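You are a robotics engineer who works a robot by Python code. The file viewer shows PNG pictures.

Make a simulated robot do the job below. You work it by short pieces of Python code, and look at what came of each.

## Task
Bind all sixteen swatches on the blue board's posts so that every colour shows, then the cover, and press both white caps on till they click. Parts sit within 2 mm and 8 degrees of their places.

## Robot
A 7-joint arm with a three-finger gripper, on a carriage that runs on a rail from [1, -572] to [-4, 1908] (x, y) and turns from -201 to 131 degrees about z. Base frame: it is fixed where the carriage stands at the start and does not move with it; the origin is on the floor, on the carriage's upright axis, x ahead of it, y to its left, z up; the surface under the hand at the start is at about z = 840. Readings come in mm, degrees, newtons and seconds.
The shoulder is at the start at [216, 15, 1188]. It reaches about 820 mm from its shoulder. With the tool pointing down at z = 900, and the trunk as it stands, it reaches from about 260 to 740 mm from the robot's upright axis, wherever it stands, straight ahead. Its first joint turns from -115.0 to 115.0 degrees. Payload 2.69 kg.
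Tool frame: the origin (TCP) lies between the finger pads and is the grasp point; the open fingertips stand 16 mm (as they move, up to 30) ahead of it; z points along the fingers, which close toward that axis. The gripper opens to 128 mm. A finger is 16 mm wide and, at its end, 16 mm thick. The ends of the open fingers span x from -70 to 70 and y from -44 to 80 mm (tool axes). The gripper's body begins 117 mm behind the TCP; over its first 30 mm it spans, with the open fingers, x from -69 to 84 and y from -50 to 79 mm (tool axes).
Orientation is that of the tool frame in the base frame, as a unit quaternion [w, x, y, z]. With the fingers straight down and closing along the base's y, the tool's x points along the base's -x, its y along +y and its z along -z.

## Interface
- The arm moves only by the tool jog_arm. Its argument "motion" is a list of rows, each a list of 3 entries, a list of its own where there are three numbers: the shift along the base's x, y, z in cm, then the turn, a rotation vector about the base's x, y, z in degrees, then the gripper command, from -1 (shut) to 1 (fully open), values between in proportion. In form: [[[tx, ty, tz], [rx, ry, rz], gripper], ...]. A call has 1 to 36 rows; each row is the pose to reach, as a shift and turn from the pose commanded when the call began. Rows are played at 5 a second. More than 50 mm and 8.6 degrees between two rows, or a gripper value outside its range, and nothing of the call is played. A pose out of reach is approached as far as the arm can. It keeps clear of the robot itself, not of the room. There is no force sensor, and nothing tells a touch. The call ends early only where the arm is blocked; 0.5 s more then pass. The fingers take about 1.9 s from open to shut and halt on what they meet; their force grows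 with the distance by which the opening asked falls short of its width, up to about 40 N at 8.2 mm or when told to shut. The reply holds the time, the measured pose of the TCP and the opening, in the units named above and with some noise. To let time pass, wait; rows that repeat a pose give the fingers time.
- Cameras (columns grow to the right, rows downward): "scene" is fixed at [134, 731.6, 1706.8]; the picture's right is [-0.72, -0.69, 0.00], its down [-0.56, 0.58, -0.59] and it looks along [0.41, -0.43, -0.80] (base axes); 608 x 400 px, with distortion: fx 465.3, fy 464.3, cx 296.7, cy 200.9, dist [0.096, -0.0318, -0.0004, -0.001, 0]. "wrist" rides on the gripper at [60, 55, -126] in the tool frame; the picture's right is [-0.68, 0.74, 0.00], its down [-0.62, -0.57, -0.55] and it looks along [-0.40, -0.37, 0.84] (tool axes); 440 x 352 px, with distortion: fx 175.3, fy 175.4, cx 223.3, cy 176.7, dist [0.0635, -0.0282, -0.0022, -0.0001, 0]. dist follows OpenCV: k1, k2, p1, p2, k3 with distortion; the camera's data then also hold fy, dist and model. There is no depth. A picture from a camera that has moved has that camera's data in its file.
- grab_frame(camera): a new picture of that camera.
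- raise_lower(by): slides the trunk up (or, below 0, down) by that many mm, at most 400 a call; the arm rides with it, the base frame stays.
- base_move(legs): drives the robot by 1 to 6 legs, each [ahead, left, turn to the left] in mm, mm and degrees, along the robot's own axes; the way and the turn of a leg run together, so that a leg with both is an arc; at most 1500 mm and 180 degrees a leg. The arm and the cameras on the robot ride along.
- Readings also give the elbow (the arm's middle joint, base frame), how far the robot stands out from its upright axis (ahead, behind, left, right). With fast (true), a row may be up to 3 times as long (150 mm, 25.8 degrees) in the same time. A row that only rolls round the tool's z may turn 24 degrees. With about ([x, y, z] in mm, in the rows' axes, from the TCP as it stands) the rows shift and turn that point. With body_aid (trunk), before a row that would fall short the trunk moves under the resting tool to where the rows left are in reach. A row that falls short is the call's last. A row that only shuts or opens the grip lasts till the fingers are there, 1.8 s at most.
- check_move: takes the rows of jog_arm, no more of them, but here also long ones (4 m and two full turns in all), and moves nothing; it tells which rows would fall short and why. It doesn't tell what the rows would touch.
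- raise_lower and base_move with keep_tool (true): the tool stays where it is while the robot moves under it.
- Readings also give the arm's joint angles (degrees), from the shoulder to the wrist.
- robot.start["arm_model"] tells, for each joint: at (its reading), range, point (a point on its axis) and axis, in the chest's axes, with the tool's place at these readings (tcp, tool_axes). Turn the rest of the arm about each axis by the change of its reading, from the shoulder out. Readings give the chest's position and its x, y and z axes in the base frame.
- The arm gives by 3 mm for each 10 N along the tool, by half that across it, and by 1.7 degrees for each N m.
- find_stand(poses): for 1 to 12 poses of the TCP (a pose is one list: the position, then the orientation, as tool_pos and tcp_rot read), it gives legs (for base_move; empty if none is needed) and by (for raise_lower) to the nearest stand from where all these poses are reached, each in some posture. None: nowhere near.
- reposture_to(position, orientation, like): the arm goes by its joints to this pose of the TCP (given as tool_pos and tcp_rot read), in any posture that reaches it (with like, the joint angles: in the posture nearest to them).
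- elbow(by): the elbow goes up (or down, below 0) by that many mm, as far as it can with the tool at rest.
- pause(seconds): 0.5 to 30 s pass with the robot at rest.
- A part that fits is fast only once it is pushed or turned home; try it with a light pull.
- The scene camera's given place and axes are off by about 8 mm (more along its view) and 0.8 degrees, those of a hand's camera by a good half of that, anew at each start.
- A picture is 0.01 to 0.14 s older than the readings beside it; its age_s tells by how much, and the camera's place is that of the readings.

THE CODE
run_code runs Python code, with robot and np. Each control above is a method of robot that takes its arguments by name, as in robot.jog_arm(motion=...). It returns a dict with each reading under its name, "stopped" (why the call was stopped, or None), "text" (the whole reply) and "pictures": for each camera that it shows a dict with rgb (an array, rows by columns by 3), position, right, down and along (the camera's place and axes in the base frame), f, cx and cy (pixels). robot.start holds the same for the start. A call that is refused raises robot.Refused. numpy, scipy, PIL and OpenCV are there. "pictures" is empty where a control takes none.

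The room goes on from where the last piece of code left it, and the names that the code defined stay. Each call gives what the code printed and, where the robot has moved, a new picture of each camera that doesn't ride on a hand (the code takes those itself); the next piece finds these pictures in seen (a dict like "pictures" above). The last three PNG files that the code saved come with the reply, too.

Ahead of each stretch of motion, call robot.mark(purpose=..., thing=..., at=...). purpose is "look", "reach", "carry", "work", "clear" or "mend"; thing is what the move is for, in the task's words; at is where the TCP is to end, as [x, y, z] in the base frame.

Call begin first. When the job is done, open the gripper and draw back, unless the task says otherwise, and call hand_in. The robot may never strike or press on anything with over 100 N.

Request:
begin()

```text
The code runs in /workdir/runs/start0.
time_s: 0.0
tool_pos: [586.1, 86.7, 1147.0]
tcp_rot: [0.0, 0.0, 1.0, 0.0]
grip_width: 128.1
joint angles: [-5.5, -5.6, 22.6, 84.1, -25.5, 87.2, -14.3]
elbow: [355.6, 40.9, 1462.4]
trunk travel left (down, up): [-825.0, 165.0]
robot x, y, heading: [-1.5, 0.7, 0.0]
stands out: [665.0, 219.0, 2119.0, 782.0]
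chest position: [-0.1, 0.4, 1207.2]
chest axes: [[1.0, 0.0, 0.0], [0.0, 1.0, 0.0], [0.0, 0.0, 1.0]]
at 0 s; pictures: scene
```

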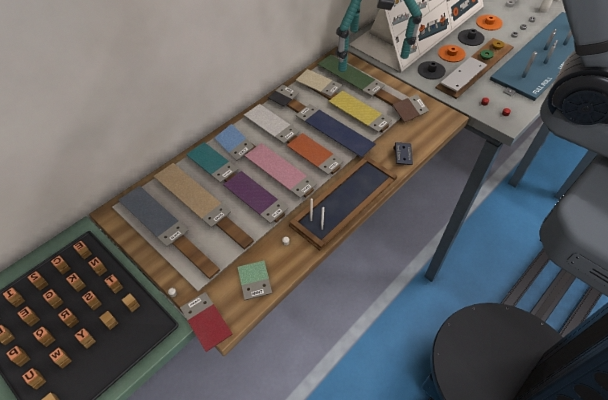

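```python
import numpy as np, cv2, json
from PIL import Image
print(robot.start.keys())
for k,v in robot.start.items():
    if k not in ('pictures',): print(k, v)
s=robot.grab_frame(camera='scene'); w=robot.grab_frame(camera='wrist')
print(s['text']); print(w['text'])
S=s['pictures']['scene']; W=w['pictures']['wrist']
for P in (S,W):
    print({k:v for k,v in P.items() if k!='rgb'})
Image.fromarray(S['rgb']).resize((1824,1200),Image.LANCZOS).save('s.png')
Image.fromarray(W['rgb']).resize((1320,1056),Image.LANCZOS).save('w.png')
```

```text
dict_keys(['stopped', 'text', 'time_s', 'tool_pos', 'tcp_rot', 'grip_width', 'joint angles', 'elbow', 'trunk travel left (down, up)', 'robot x, y, heading', 'stands out', 'chest position', 'chest axes', 'pictures', 'arm_model'])
stopped None
text time_s: 0.0
tool_pos: [586.1, 86.7, 1147.0]
tcp_rot: [0.0, 0.0, 1.0, 0.0]
grip_width: 128.1
joint angles: [-5.5, -5.6, 22.6, 84.1, -25.5, 87.2, -14.3]
elbow: [355.6, 40.9, 1462.4]
trunk travel left (down, up): [-825.0, 165.0]
robot x, y, heading: [-1.5, 0.7, 0.0]
stands out: [665.0, 219.0, 2119.0, 782.0]
chest position: [-0.1, 0.4, 1207.2]
chest axes: [[1.0, 0.0, 0.0], [0.0, 1.0, 0.0], [0.0, 0.0, 1.0]]
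time_s 0.0
tool_pos [586.1, 86.7, 1147.0]
tcp_rot [0.0, 0.0, 1.0, 0.0]
grip_width 128.1
joint angles [-5.5, -5.6, 22.6, 84.1, -25.5, 87.2, -14.3]
elbow [355.6, 40.9, 1462.4]
trunk travel left (down, up) [-825.0, 165.0]
robot x, y, heading [-1.5, 0.7, 0.0]
stands out [665.0, 219.0, 2119.0, 782.0]
chest position [-0.1, 0.4, 1207.2]
chest axes [[1.0, 0.0, 0.0], [0.0, 1.0, 0.0], [0.0, 0.0, 1.0]]
arm_model {'at': [-5.52, -5.62, 22.59, 84.07, -25.48, 87.22, -14.34], 'range': [[-112.0, 112.0], [-135.0, 135.0], [-18.0, 155.0], [2.0, 147.0], [-164.0, 164.0], [-164.0, 164.0], [-172.0, 172.0]], 'point': [[60.0, 0.0, -100.0], [216.3, 15.1, -20.0], [216.3, 15.1, 0.0], [356.3, 42.7, 251.7], [436.3, 58.4, 263.9], [585.3, 87.8, 218.5], [585.3, 87.8, 148.5]], 'axis': [[0.0, 0.0, -1.0], [0.0, 0.0, -1.0], [-0.1932, 0.9812, 0.0], [-0.1932, 0.9812, 0.0], [0.94, 0.1851, -0.2866], [0.2144, 0.839, -0.5002], [-0.0001, 0.0, -1.0]], 'slides': [False, False, False, False, False, False, False], 'tcp': [585.3, 87.8, -61.5], 'tool_axes': [[-1.0, 0.0, 0.0001], [0.0, 1.0, 0.0], [-0.0001, 0.0, -1.0]]}
taken
taken
{'position': array([ 134. ,  731.6, 1706.8]), 'right': array([-0.7208, -0.6932,  0.    ]), 'down': array([-0.5577,  0.5799, -0.5938]), 'along': array([ 0.4116, -0.428 , -0.8046]), 'f': 465.3, 'cx': 296.7, 'cy': 200.9, 'fy': 464.3, 'dist': array([ 0.096 , -0.0318, -0.0004, -0.001 ,  0.    ]), 'model': 'radial', 'age_s': 0.041}
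{'position': array([ 526.3,  142.1, 1273. ]), 'right': array([ 0.6766,  0.7364, -0.002 ]), 'down': array([ 0.6165, -0.565 ,  0.5484]), 'along': array([ 0.4027, -0.3723, -0.8362]), 'f': 175.3, 'cx': 223.3, 'cy': 176.7, 'fy': 175.4, 'dist': array([ 0.0635, -0.0282, -0.0022, -0.0001,  0.    ]), 'model': 'radial', 'age_s': 0.045}
at 0 s; pictures: s.png, w.png
```

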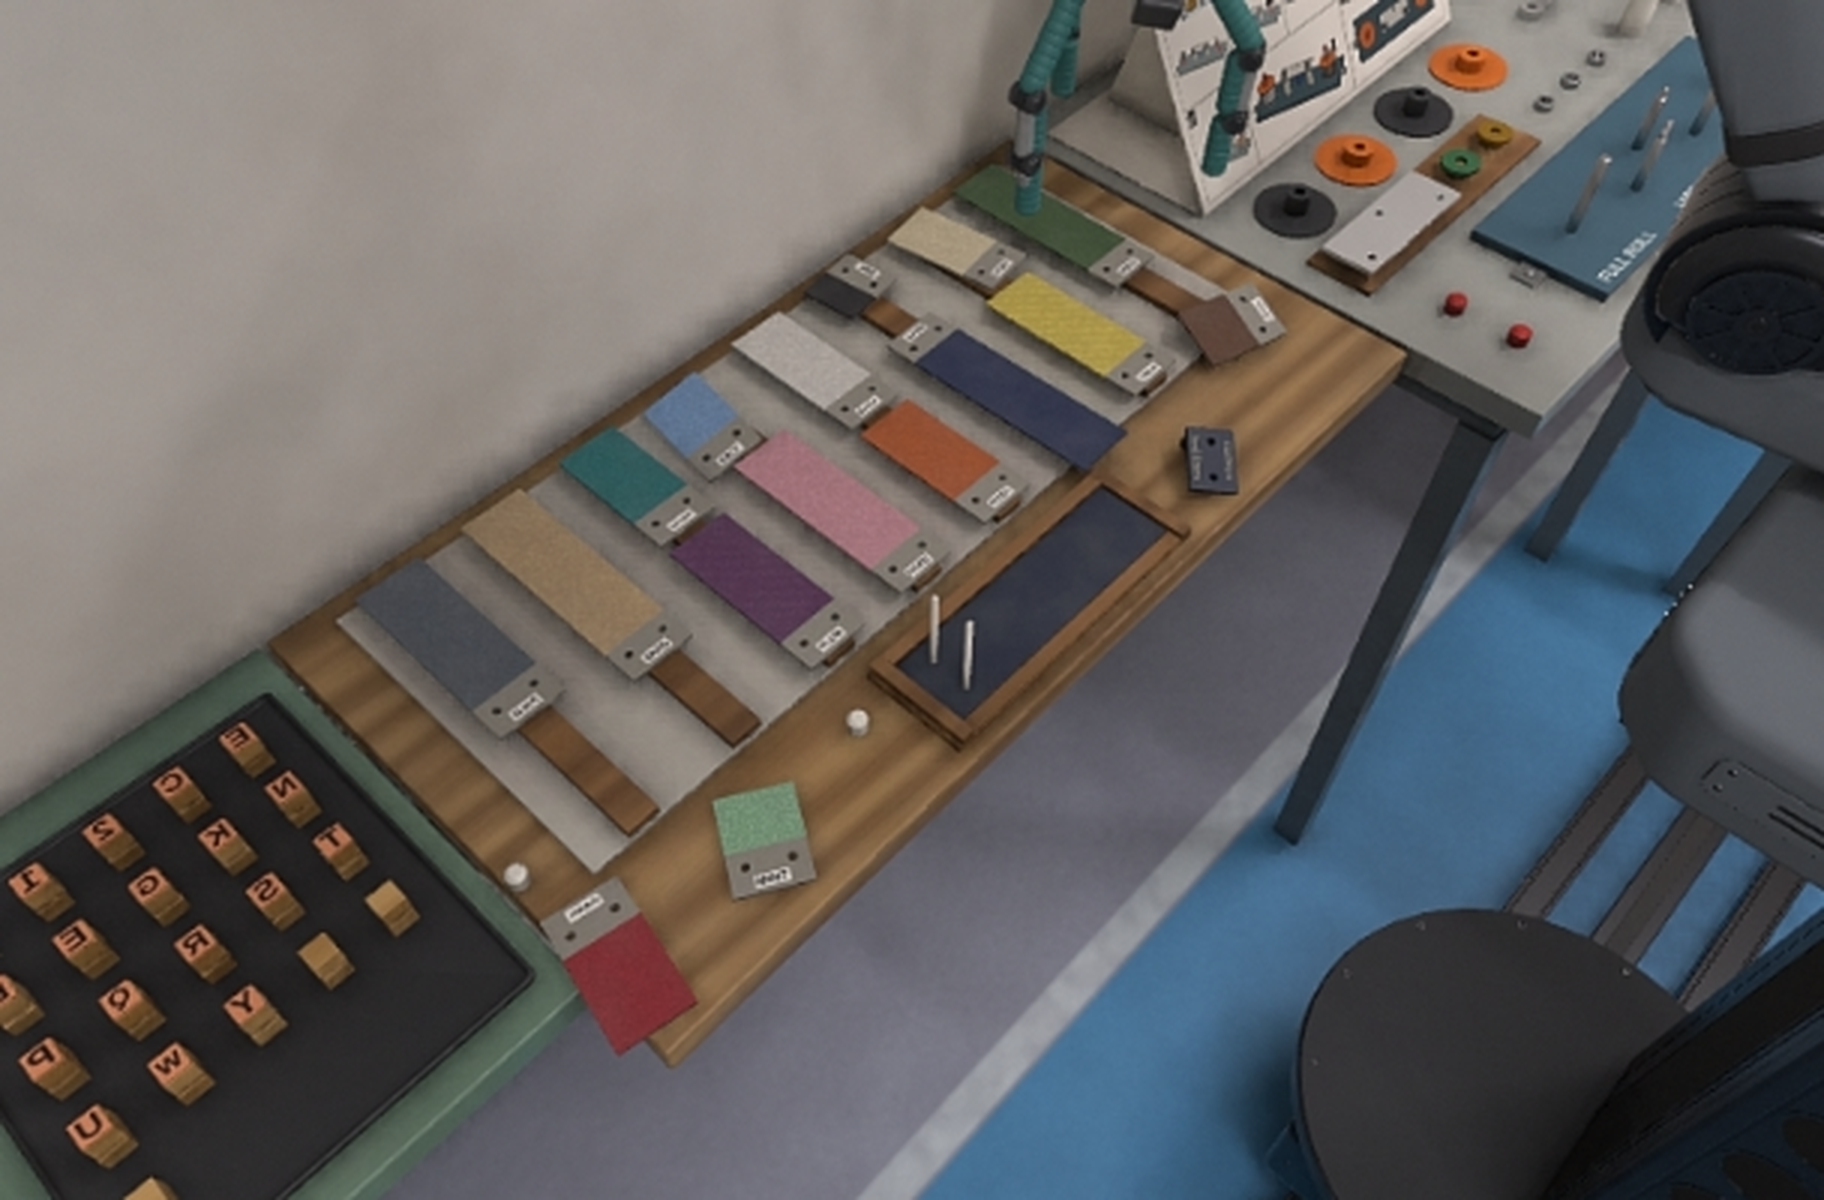

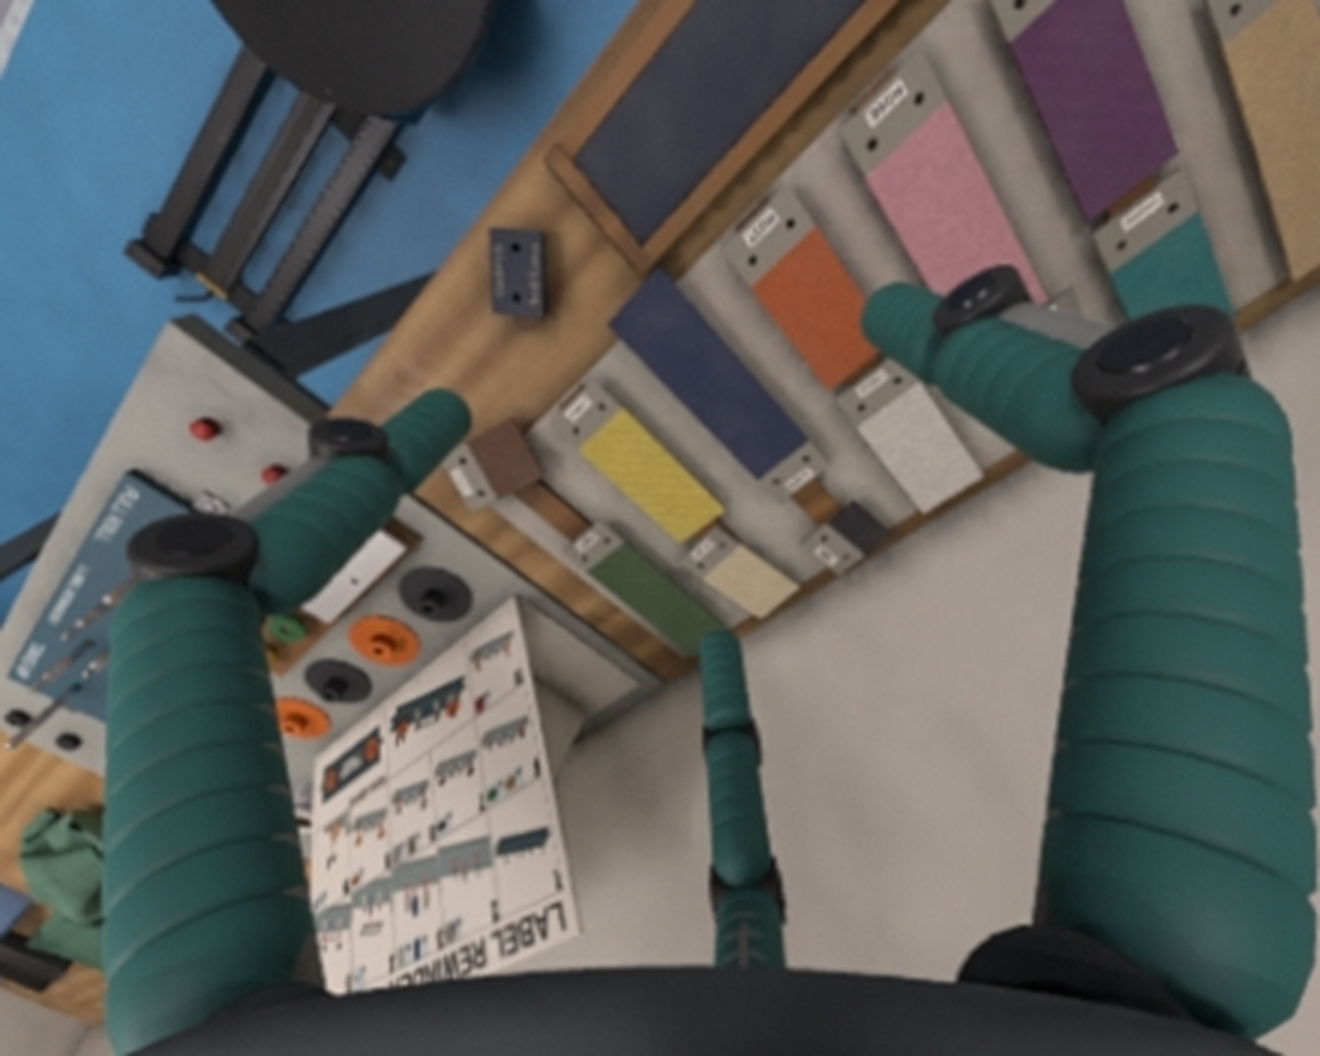

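```python
import time
from scipy.spatial.transform import Rotation as Rot
def Kof(P): return np.array([[P['f'],0,P['cx']],[0,P['fy'],P['cy']],[0,0,1.]])
def Rof(P):
    R=np.array([P['right'],P['down'],P['along']],float)
    u,_,vt=np.linalg.svd(R); return u@vt
def proj(P,X):
    X=np.asarray(X,float); sh=X.shape[:-1]
    Xc=(X.reshape(-1,3)-P['position'])@Rof(P).T
    x=Xc[:,0]/Xc[:,2]; y=Xc[:,1]/Xc[:,2]
    k1,k2,p1,p2,k3=P['dist']; r2=x*x+y*y
    d=1+k1*r2+k2*r2*r2+k3*r2**3
    xd=x*d+2*p1*x*y+p2*(r2+2*x*x); yd=y*d+p1*(r2+2*y*y)+2*p2*x*y
    uv=np.stack([P['f']*xd+P['cx'],P['fy']*yd+P['cy']],-1)
    uv[(Xc[:,2]<=0)|(r2>3.6)]=-1e4
    return uv.reshape(sh+(2,))
def ray(P,uv):
    uv=np.asarray(uv,float).reshape(-1,1,2)
    n=cv2.undistortPointsIter(uv,Kof(P),np.asarray(P['dist'],float),None,None,(cv2.TERM_CRITERIA_COUNT|cv2.TERM_CRITERIA_EPS,100,1e-9)).reshape(-1,2)
    d=np.c_[n,np.ones(len(n))]@Rof(P)
    return d/np.linalg.norm(d,axis=1,keepdims=True)
def onz(P,uv,z):
    d=ray(P,uv); t=(z-P['position'][2])/d[:,2]
    return P['position']+d*t[:,None]
def grab(cam,n=6):
    ims=[];Ps=[]
    for i in range(n):
        P=robot.grab_frame(camera=cam)['pictures'][cam]; ims.append(P['rgb'].astype(np.float32)); Ps.append(P)
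    Q=dict(Ps[-1]); Q['rgb']=np.mean(ims,0)
    for k in ('position','right','down','along'): Q[k]=np.mean([p[k] for p in Ps],0)
    return Q
def ortho(P,x0,x1,y0,y1,z,s=2,grid=50):
    # picture: up=+x, left=+y
    xs=x1-(np.arange(int((x1-x0)*s))+.5)/s; ys=y1-(np.arange(int((y1-y0)*s))+.5)/s
    X=np.stack(np.broadcast_arrays(xs[:,None],ys[None,:],z),-1)
    uv=proj(P,X).astype(np.float32)
    im=cv2.remap(np.asarray(P['rgb'],np.float32),uv[...,0],uv[...,1],cv2.INTER_CUBIC)
    im=np.clip(im,0,255).astype(np.uint8).copy()
    if grid:
        for x in range(int(np.ceil(x0/grid)*grid),int(x1)+1,grid):
            r=int((x1-x)*s); cv2.line(im,(0,r),(10,r),(255,255,0),1); cv2.putText(im,str(x),(12,r+4),0,.4,(255,255,0),1)
            for y in range(int(np.ceil(y0/grid)*grid),int(y1)+1,grid):
                c=int((y1-y)*s); cv2.drawMarker(im,(c,r),(0,255,255),0,5,1)
        for y in range(int(np.ceil(y0/grid)*grid),int(y1)+1,grid):
            c=int((y1-y)*s); cv2.line(im,(c,0),(c,10),(255,255,0),1); cv2.putText(im,str(y),(c-12,22),0,.4,(255,255,0),1)
    return im
def save(im,name): Image.fromarray(np.clip(im,0,255).astype(np.uint8)).save(name)
def crop(P,u0,u1,v0,v1,k):
    im=np.asarray(P['rgb'],np.float32)[v0:v1,u0:u1]
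    return np.clip(cv2.resize(im,None,fx=k,fy=k,interpolation=cv2.INTER_CUBIC),0,255).astype(np.uint8)
S0=grab('scene',16); W0=grab('wrist',16)
save(ortho(S0,330,880,-150,900,850,1.8),'o.png')
save(ortho(W0,330,880,-150,600,850,1.8),'ow.png')
print(robot.grab_frame(camera='wrist').keys())
```

```text
dict_keys(['stopped', 'text', 'taken', 'pictures'])
at 0 s; pictures: o.png, ow.png
```

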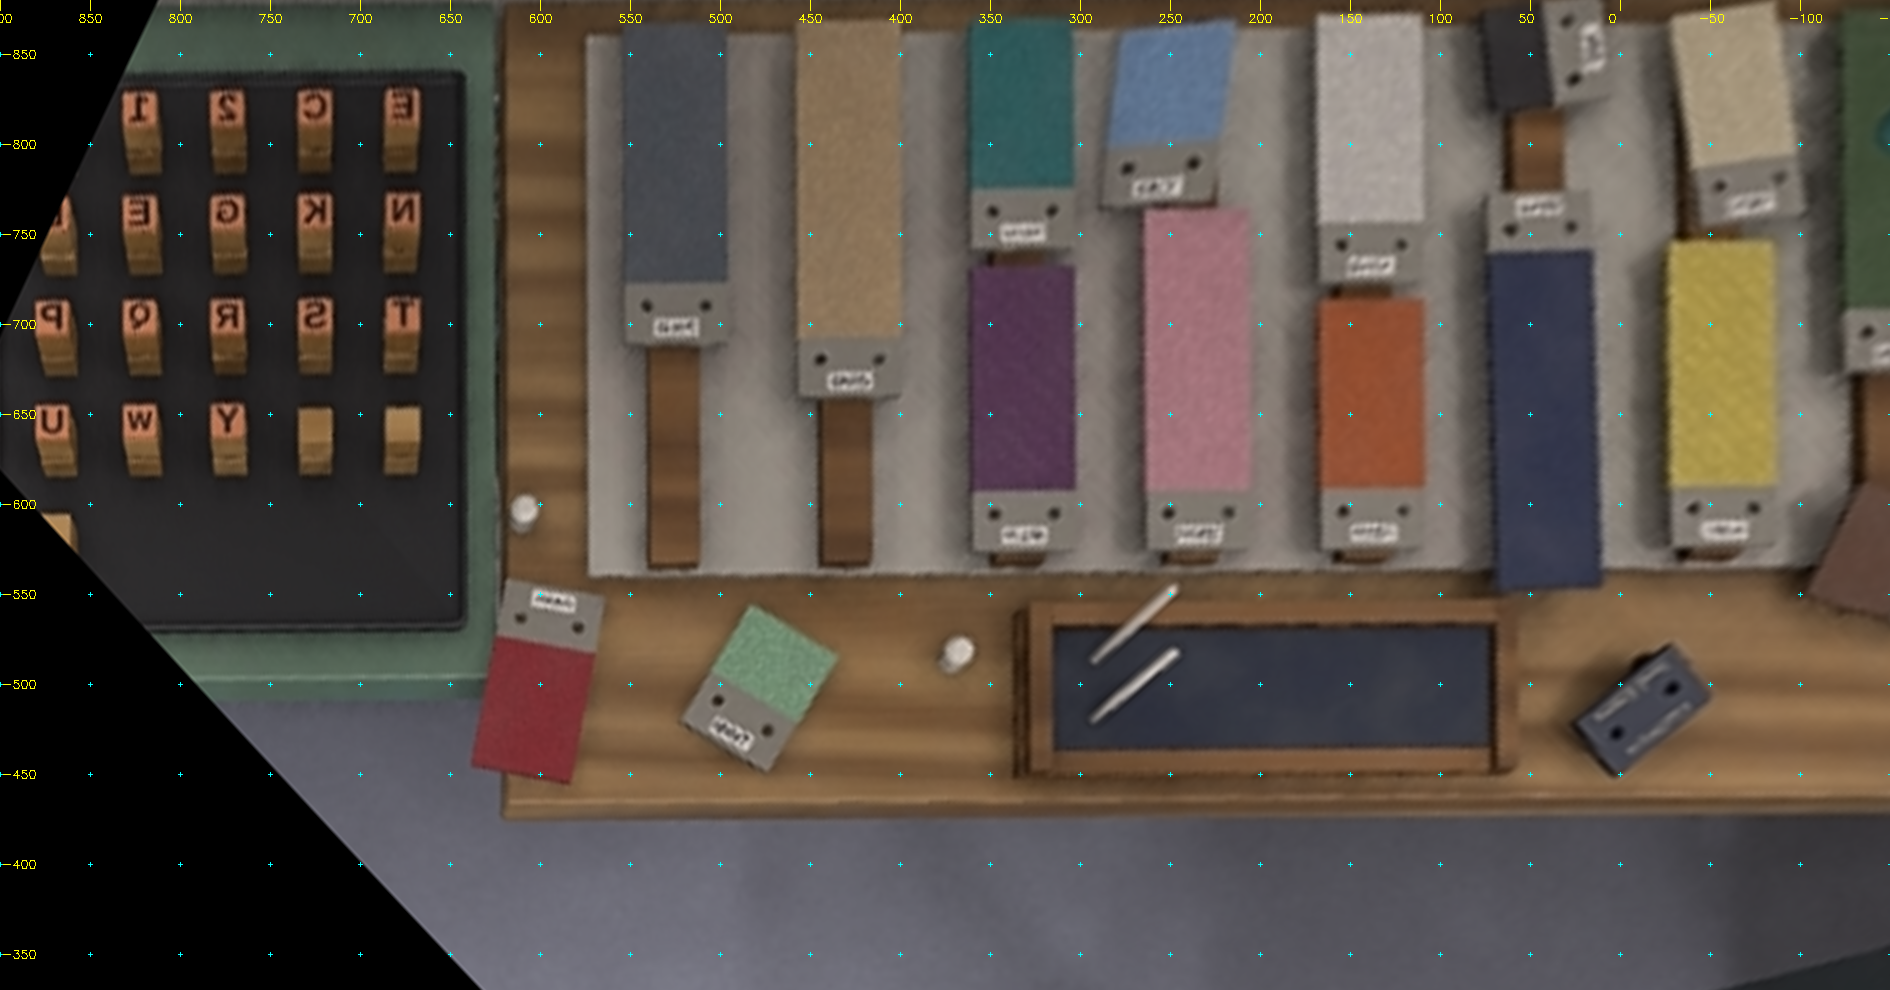

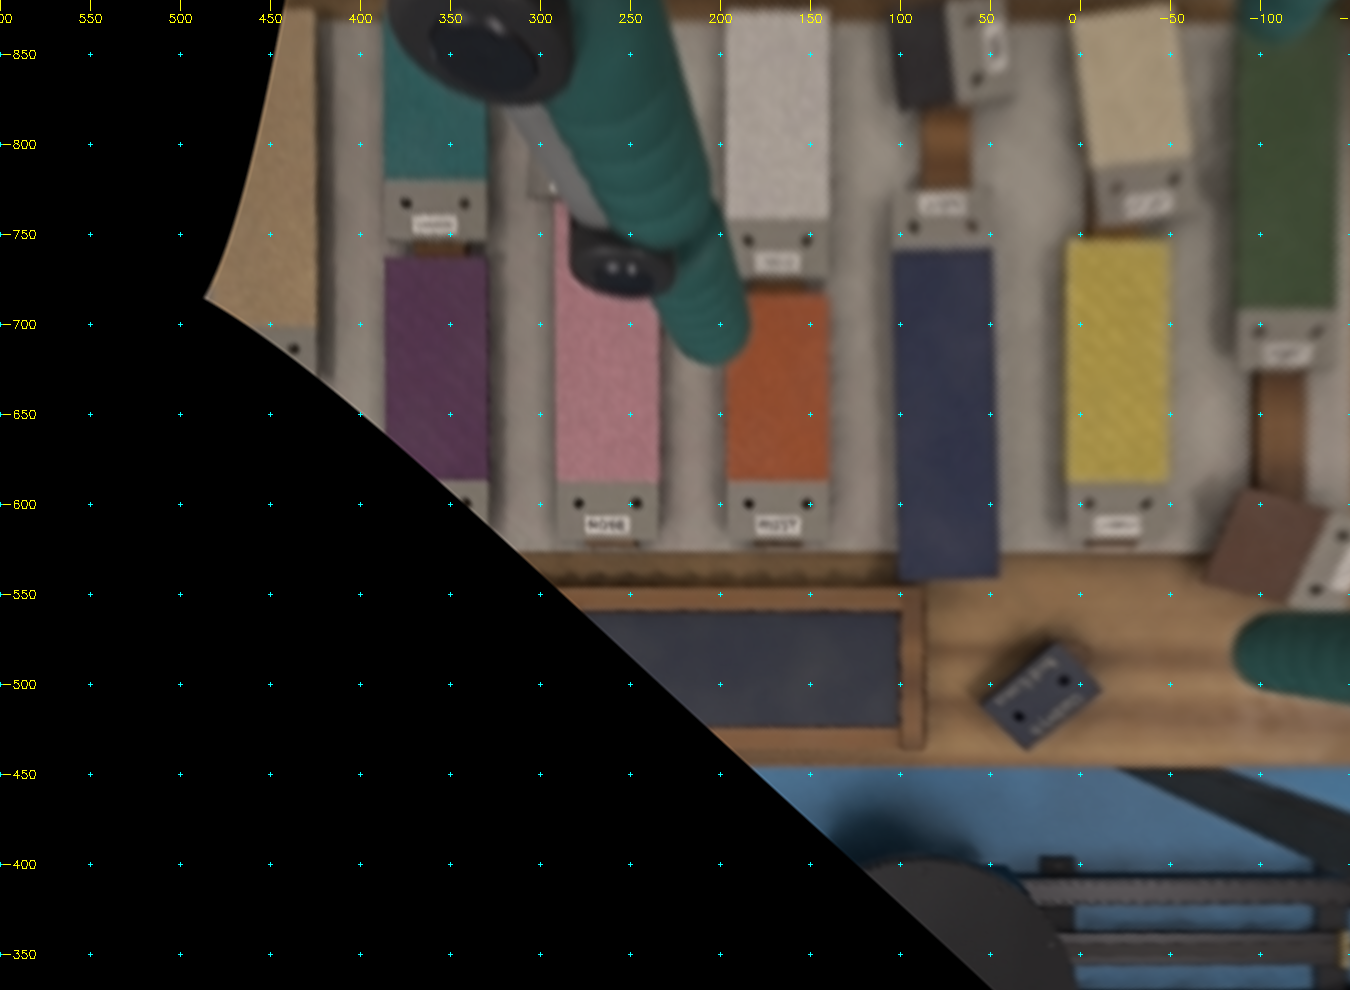

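```python
save(crop(S0,220,420,130,310,8),'a.png')
save(crop(S0,260,460,40,200,8),'b.png')
save(crop(S0,100,300,140,360,7),'c.png')
```

```text
at 0 s; pictures: a.png, b.png, c.png
```

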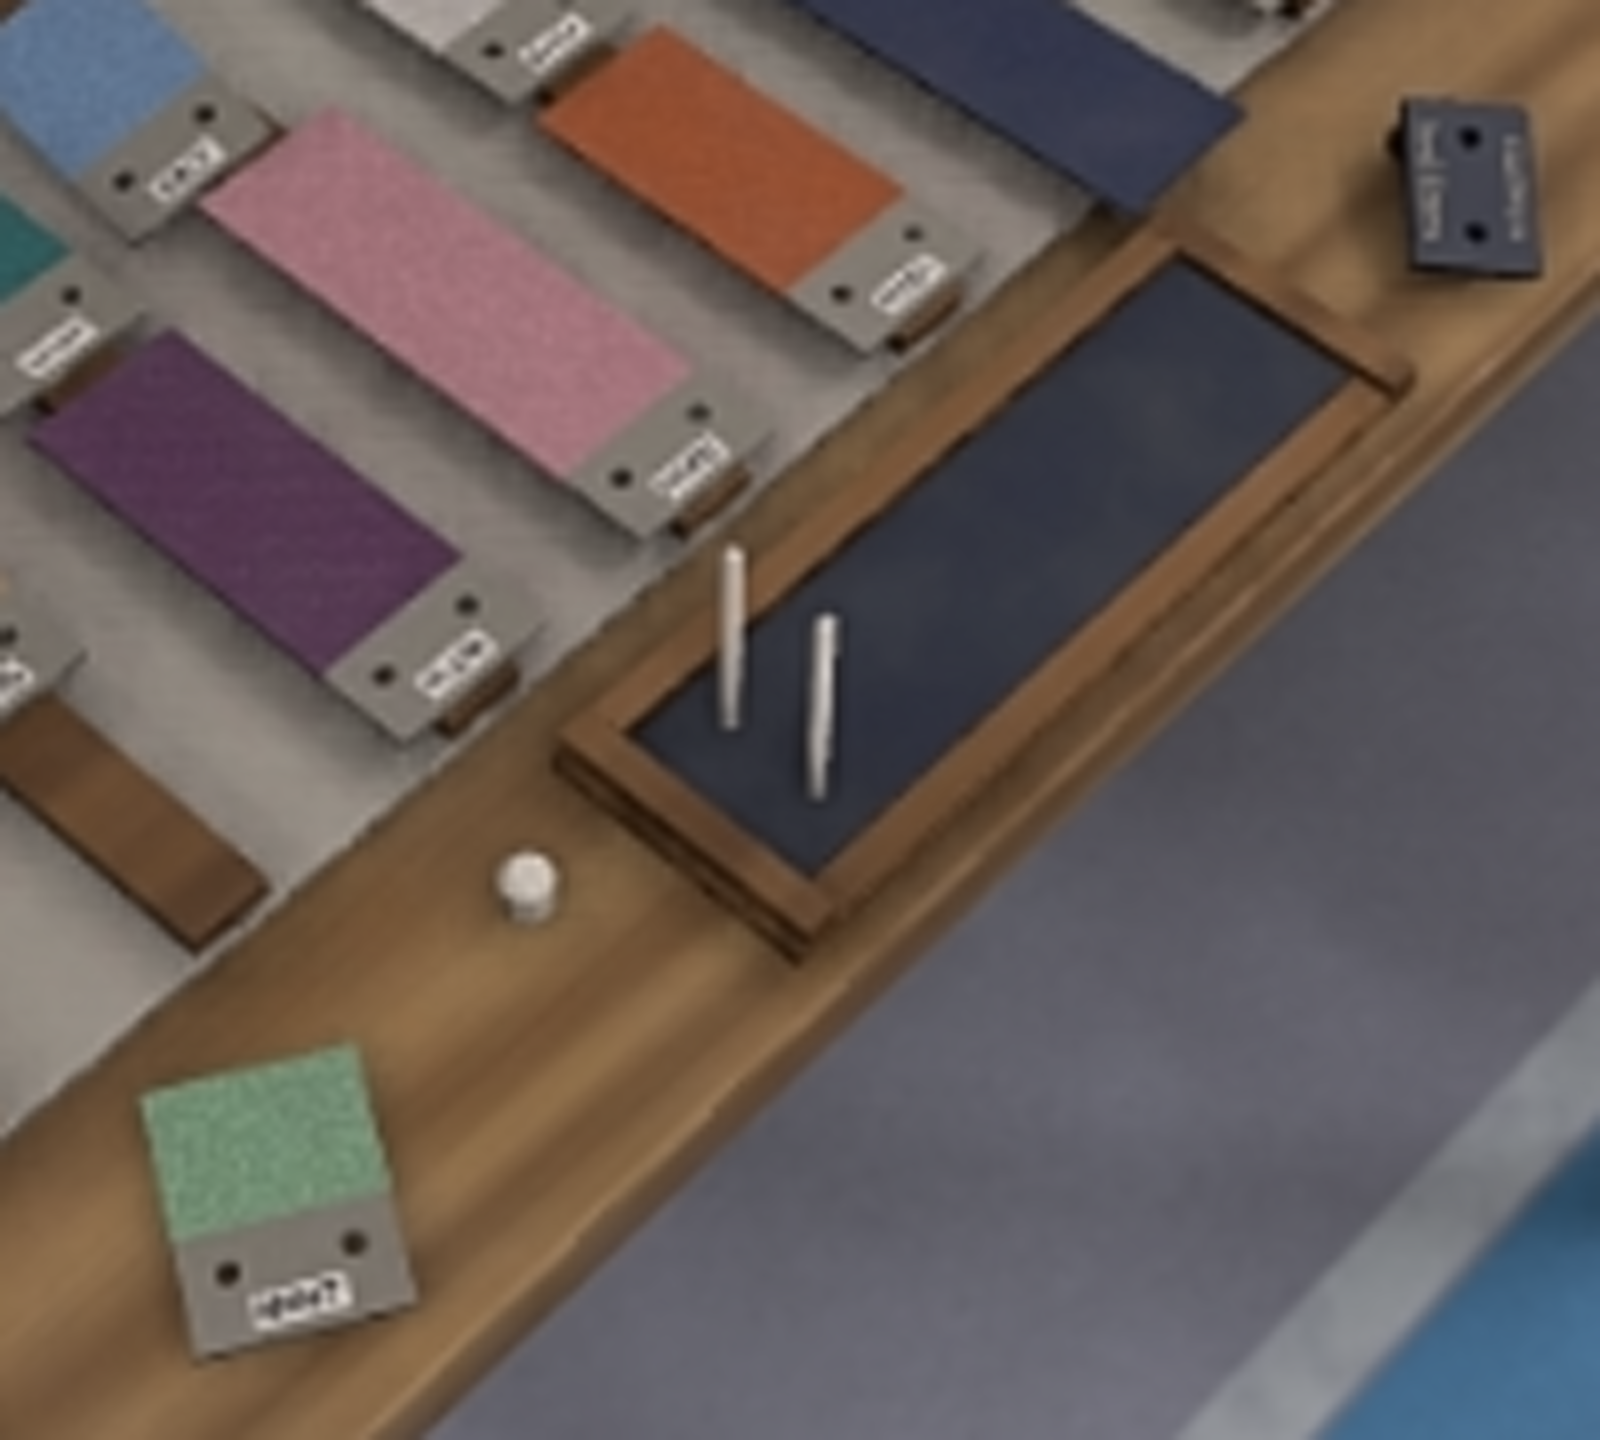

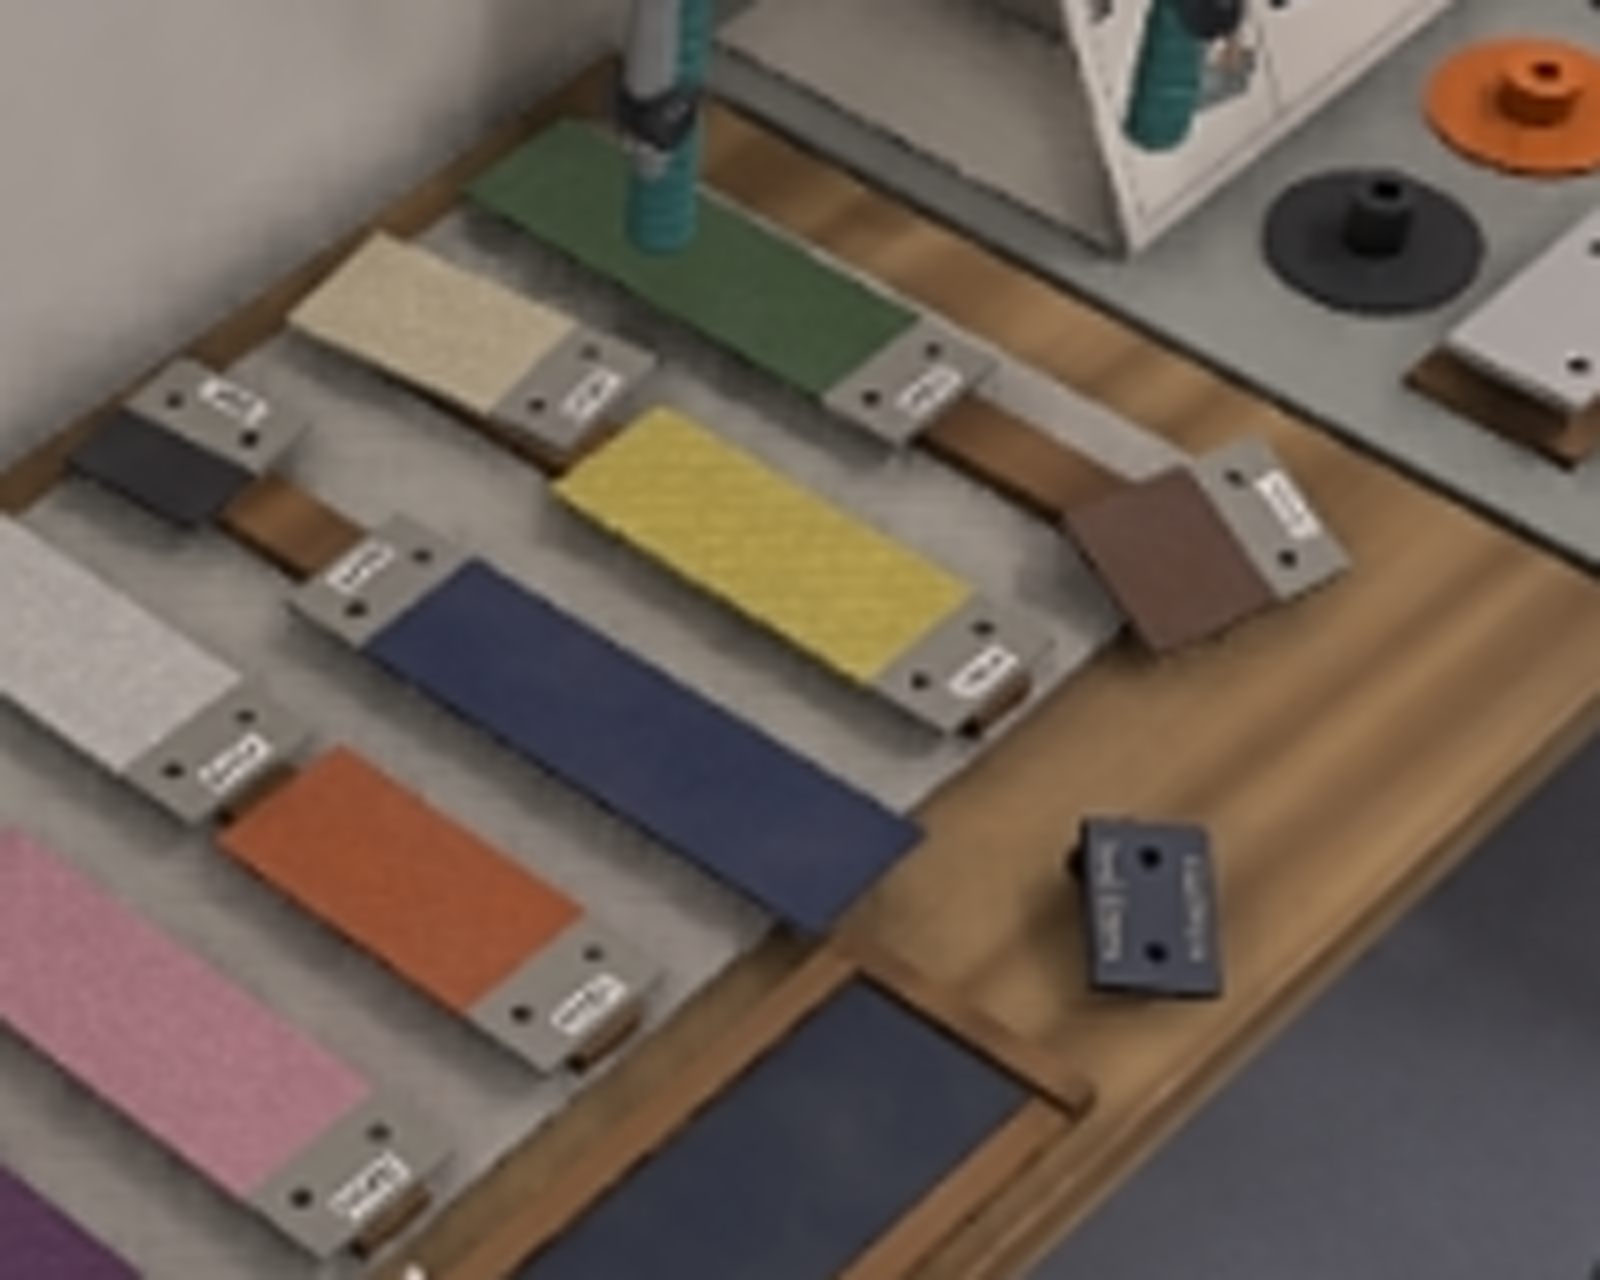

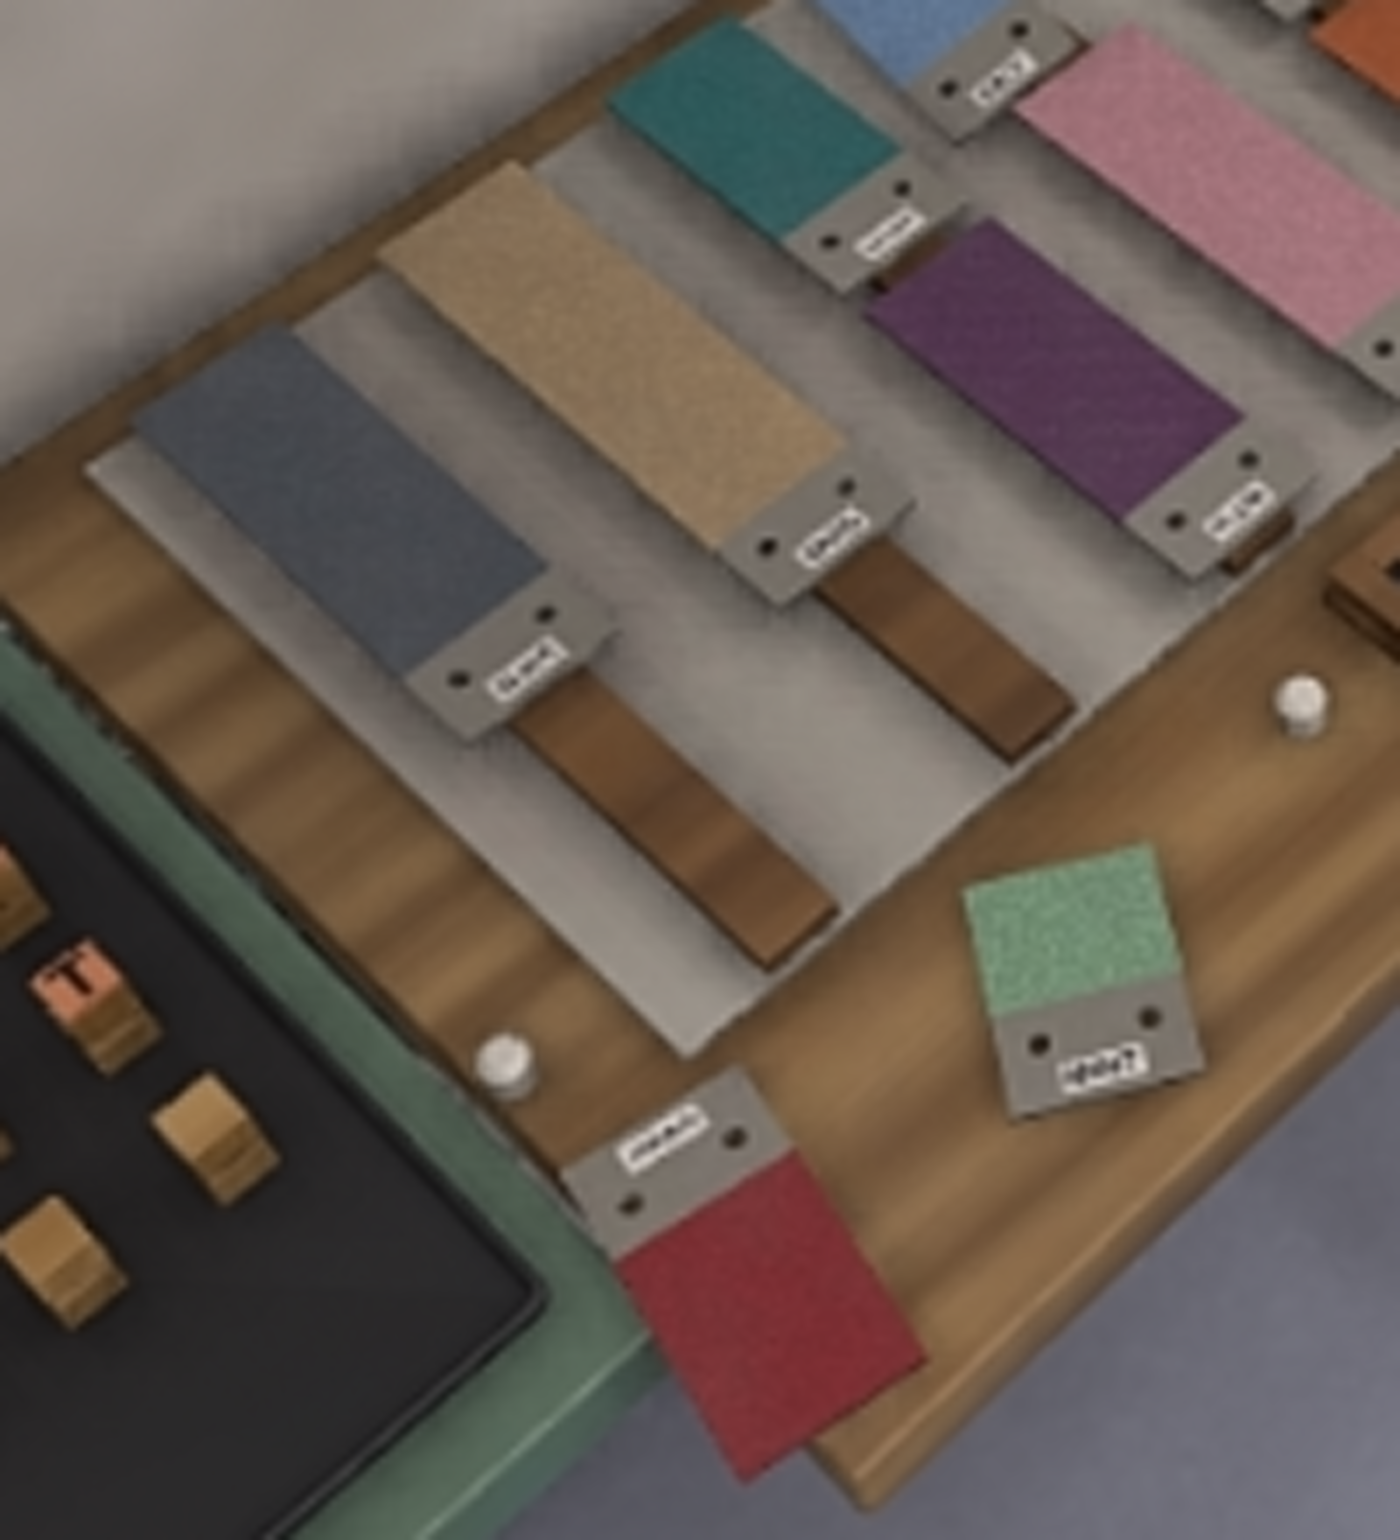

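```python
from scipy.optimize import least_squares
def gray(P): return np.asarray(P['rgb'],np.float32).mean(2)
def blob(P,uv,r=4,sign=-1):
    g=gray(P); u,v=uv
    for it in range(2):
        u0,v0=int(round(u)),int(round(v))
        yy,xx=np.mgrid[v0-r:v0+r+1,u0-r:u0+r+1]
        m=(xx-u)**2+(yy-v)**2<=r*r+.5
        x=xx[m];y=yy[m];z=g[y,x]
        def f(p):
            dx=x-p[0];dy=y-p[1]
            return p[2]+p[3]*np.exp(-.5*((p[4]*dx)**2+(p[5]*dy+p[6]*dx)**2))-z
        bg=np.median(z)
        q=least_squares(f,[u,v,bg,(z.min() if sign<0 else z.max())-bg,.9,.9,0],loss='soft_l1',f_scale=4).x
        u,v=q[:2]
    return np.array([u,v])
def o2w(c,r,x1,y1,s,z): return np.array([x1-r/s,y1-c/s,z])
# holes as read in the top-down views (first = +y side or as listed)
so={'slate':[(646,305),(706,305)],'sand':[(820,359),(879,359)],'teal':[(992,211),(1052,210)],'plum':[(994,514),(1053,513)],
'sky':[(1128,169),(1193,162)],'rose':[(1168,513),(1228,511)],'chalk':[(1341,245),(1401,244)],'rust':[(1343,511),(1403,510)],
'navy':[(1510,229),(1571,226)],'ink':[(1574,78),(1567,20)],'cream':[(1719,187),(1780,177)],'yellow':[(1692,508),(1753,508)],
'mint':[(718,700),(767,731)],'red':[(520,618),(577,627)],'cover':[(1616,733),(1672,688)]}
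hs={k:[blob(S0,proj(S0,o2w(c,r,880,900,1.8,850)),3) for c,r in v] for k,v in so.items()}
hs['moss']=[blob(S0,(260+872/8-.5,40+398/8-.5),3),blob(S0,(260+933/8-.5,40+350/8-.5),3)]
hs['brown']=[blob(S0,(260+1287/8-.5,40+558/8-.5),3),blob(S0,(260+1235/8-.5,40+476/8-.5),3)]
wo={'teal':[(406,203),(464,203)],'rose':[(579,503),(636,503)],'chalk':[(748,240),(807,241)],'rust':[(749,503),(807,504)],'navy':[(914,227),(972,226)],
'cream':[(1116,187),(1174,180)],'yellow':[(1089,504),(1146,503)],'moss':[(1258,331),(1316,331)],'cover':[(1019,716),(1064,680)],'brown':[(1316,590),(1343,536)]}
hw={k:[blob(W0,proj(W0,o2w(c,r,880,600,1.8,850)),3) for c,r in v] for k,v in wo.items()}
def tri(Ps,uvs):
    A=np.zeros((3,3));b=np.zeros(3);L=[]
    for P,uv in zip(Ps,uvs):
        d=ray(P,uv)[0];M=np.eye(3)-np.outer(d,d);A+=M;b+=M@P['position'];L.append((M,P['position']))
    X=np.linalg.solve(A,b); return X,max(np.linalg.norm(M@(X-p)) for M,p in L)
np.set_printoptions(precision=2,suppress=True,linewidth=150)
for k in hw:
    T=[tri([S0,W0],[hs[k][i],hw[k][i]]) for i in (0,1)]
    print(k,T[0][0],round(T[0][1],1),T[1][0],round(T[1][1],1),np.linalg.norm(T[0][0]-T[1][0]).round(2))
for k in hs:
    a=onz(S0,hs[k],865); print(k,a[0],a[1],np.linalg.norm(a[0]-a[1]).round(2))
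save(crop(W0,100,400,10,260,5),'a.png')
```

```text
teal [748.59 359.02 874.91] 3.7 [747.68 327.91 876.48] 3.6 31.15
rose [588.72 266.74 875.71] 7.5 [588.18 235.97 877.95] 7.7 30.85
chalk [722.05 179.38 887.67] 4.2 [720.43 149.83 890.2 ] 4.4 29.7
rust [586.96 177.21 881.37] 8.2 [586.25 147.16 883.81] 8.5 30.16
navy [723.65  97.05 897.16] 4.4 [721.81  69.12 901.57] 4.5 28.33
cream [731.65   4.93 916.03] 4.2 [731.18 -18.98 923.72] 4.6 25.12
yellow [583.85   3.01 891.59] 10.9 [583.12 -25.88 893.14] 11.7 28.95
moss [661.08 -66.92 914.98] 9.6 [658.85 -92.5  919.4 ] 10.7 26.06
cover [473.53  29.59 869.66] 13.5 [493.31   8.83 879.95] 13.4 30.46
brown [ 541.73 -130.94  871.18] 14.8 [ 568.26 -133.78  887.54] 14.7 31.3
slate [699.79 543.86 865.  ] [699.91 511.8  865.  ] 32.06
sand [670.57 449.1  865.  ] [670.46 417.21 865.  ] 31.89
teal [751.29 354.98 865.  ] [751.72 322.76 865.  ] 32.22
plum [586.1  354.21 865.  ] [586.59 321.56 865.  ] 32.66
sky [774.7  281.44 865.  ] [777.72 245.7  865.  ] 35.87
rose [586.75 259.15 865.  ] [587.22 226.41 865.  ] 32.74
chalk [733.22 164.53 865.  ] [733.1  132.32 865.  ] 32.21
rust [587.62 163.81 865.  ] [588.12 130.99 865.  ] 32.83
navy [741.62  72.32 865.  ] [743.01  39.46 865.  ] 32.89
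ink [823.31  38.02 865.  ] [855.52  41.34 865.  ] 32.38
cream [764.93 -41.44 865.  ] [770.18 -74.71 865.  ] 33.68
yellow [589.41 -27.45 865.  ] [589.48 -60.22 865.  ] 32.78
mint [484.46 505.19 865.  ] [468.06 478.05 865.  ] 31.71
red [529.39 612.78 865.  ] [524.14 581.59 865.  ] 31.63
cover [466.61  14.46 865.  ] [491.04 -15.71 865.  ] 38.82
moss [ 685.12 -121.75  865.  ] [ 685.47 -155.55  865.  ] 33.8
brown [ 537.95 -153.3   865.  ] [ 573.04 -173.28  865.  ] 40.38
at 0 s; pictures: a.png
```

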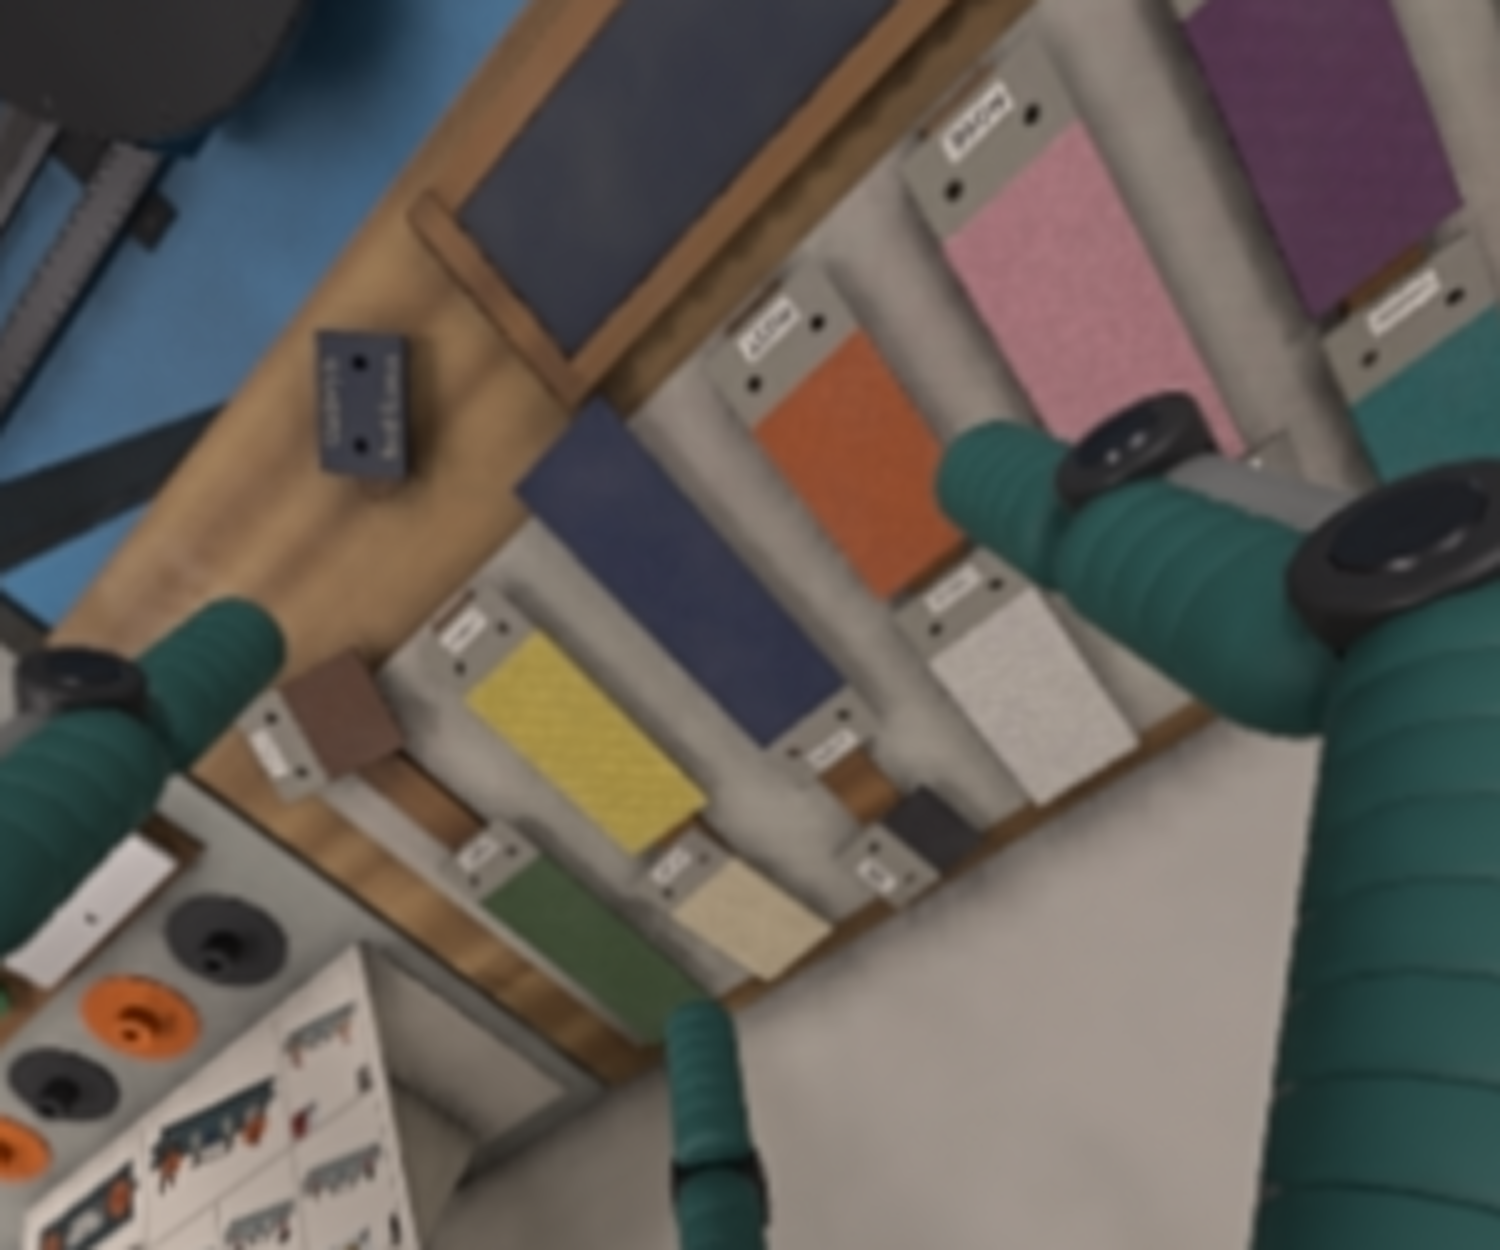

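```python
def adj(P,d):
    Q=dict(P); R=Rot.from_rotvec(np.radians(d[3:6])).as_matrix()
    Q['position']=P['position']+d[:3]
    for k in ('right','down','along'): Q[k]=R@P[k]
    return Q
flat=['slate','sand','teal','plum','rose','chalk','rust','navy','yellow','moss']
def holes(p,z,sp=32):
    u=np.array([np.cos(p[2]),np.sin(p[2]),0]);c=np.array([p[0],p[1],z]); return np.array([c+u*sp/2,c-u*sp/2])
x0=[0]*12+[860,32]
for k in flat:
    a=onz(S0,hs[k],865);c=a.mean(0);d=a[0]-a[1];x0+=[c[0],c[1],np.arctan2(d[1],d[0])]
def res(x):
    S=adj(S0,x[:6]);W=adj(W0,x[6:12]);r=[x[:3]/6,x[3:6]/.6,x[6:9]/3,x[9:12]/.35,[(x[13]-32)/.3]]
    for i,k in enumerate(flat):
        H=holes(x[14+3*i:17+3*i],x[12],x[13])
        r.append((proj(S,H)-hs[k]).ravel()/.15)
        if k in hw: r.append((proj(W,H)-hw[k]).ravel()/.15)
    return np.concatenate(r)
q=least_squares(res,x0);x=q.x
print(x[:14],np.sqrt(np.mean(q.fun**2)));print(np.sqrt(np.diag(np.linalg.inv(q.jac.T@q.jac)))[:16])
for i,k in enumerate(flat): print(k,x[14+3*i:16+3*i],np.degrees(x[16+3*i]).round(1))
S1=adj(S0,x[:6]);W1=adj(W0,x[6:12]);zr=x[12]
for k in ('cream','cover','brown'):
    T=[tri([S1,W1],[hs[k][i],hw[k][i]]) for i in (0,1)]
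    print(k,T[0][0],round(T[0][1],1),T[1][0],round(T[1][1],1),np.linalg.norm(T[0][0]-T[1][0]).round(2))
save(ortho(S1,420,920,-230,700,zr,2),'o.png')
save(ortho(W1,420,920,-230,470,zr,2),'ow.png')
save(crop(S0,310,440,0,90,12),'a.png')
```

```text
[  4.48   4.85  -7.58   0.79  -0.29   0.18  -1.12  -1.21   1.89  -0.06   0.13   0.21 852.93  32.16] 0.4390657738491491
[4.26 4.47 4.19 0.14 0.15 0.27 2.81 2.83 2.8  0.16 0.26 0.27 4.23 0.21 4.03 3.63]
slate [712.31 545.07] 89.9
sand [682.17 450.29] 89.6
teal [763.03 356.39] 90.1
plum [597.03 355.21] 90.5
rose [597.44 260.61] 90.3
chalk [743.29 167.12] 89.9
rust [597.62 166.33] 90.2
navy [751.75  75.62] 91.6
yellow [598.39 -22.17] 89.9
moss [ 693.85 -115.82] 90.0
cream [773.08 -19.89 853.31] 0.4 [777.94 -52.08 853.91] 0.1 32.56
cover [479.1   30.09 846.27] 0.6 [499.9    7.56 854.84] 0.6 31.84
brown [ 551.32 -138.48  843.77] 0.5 [ 580.37 -145.67  855.74] 0.7 32.23
at 0 s; pictures: o.png, ow.png, a.png
```

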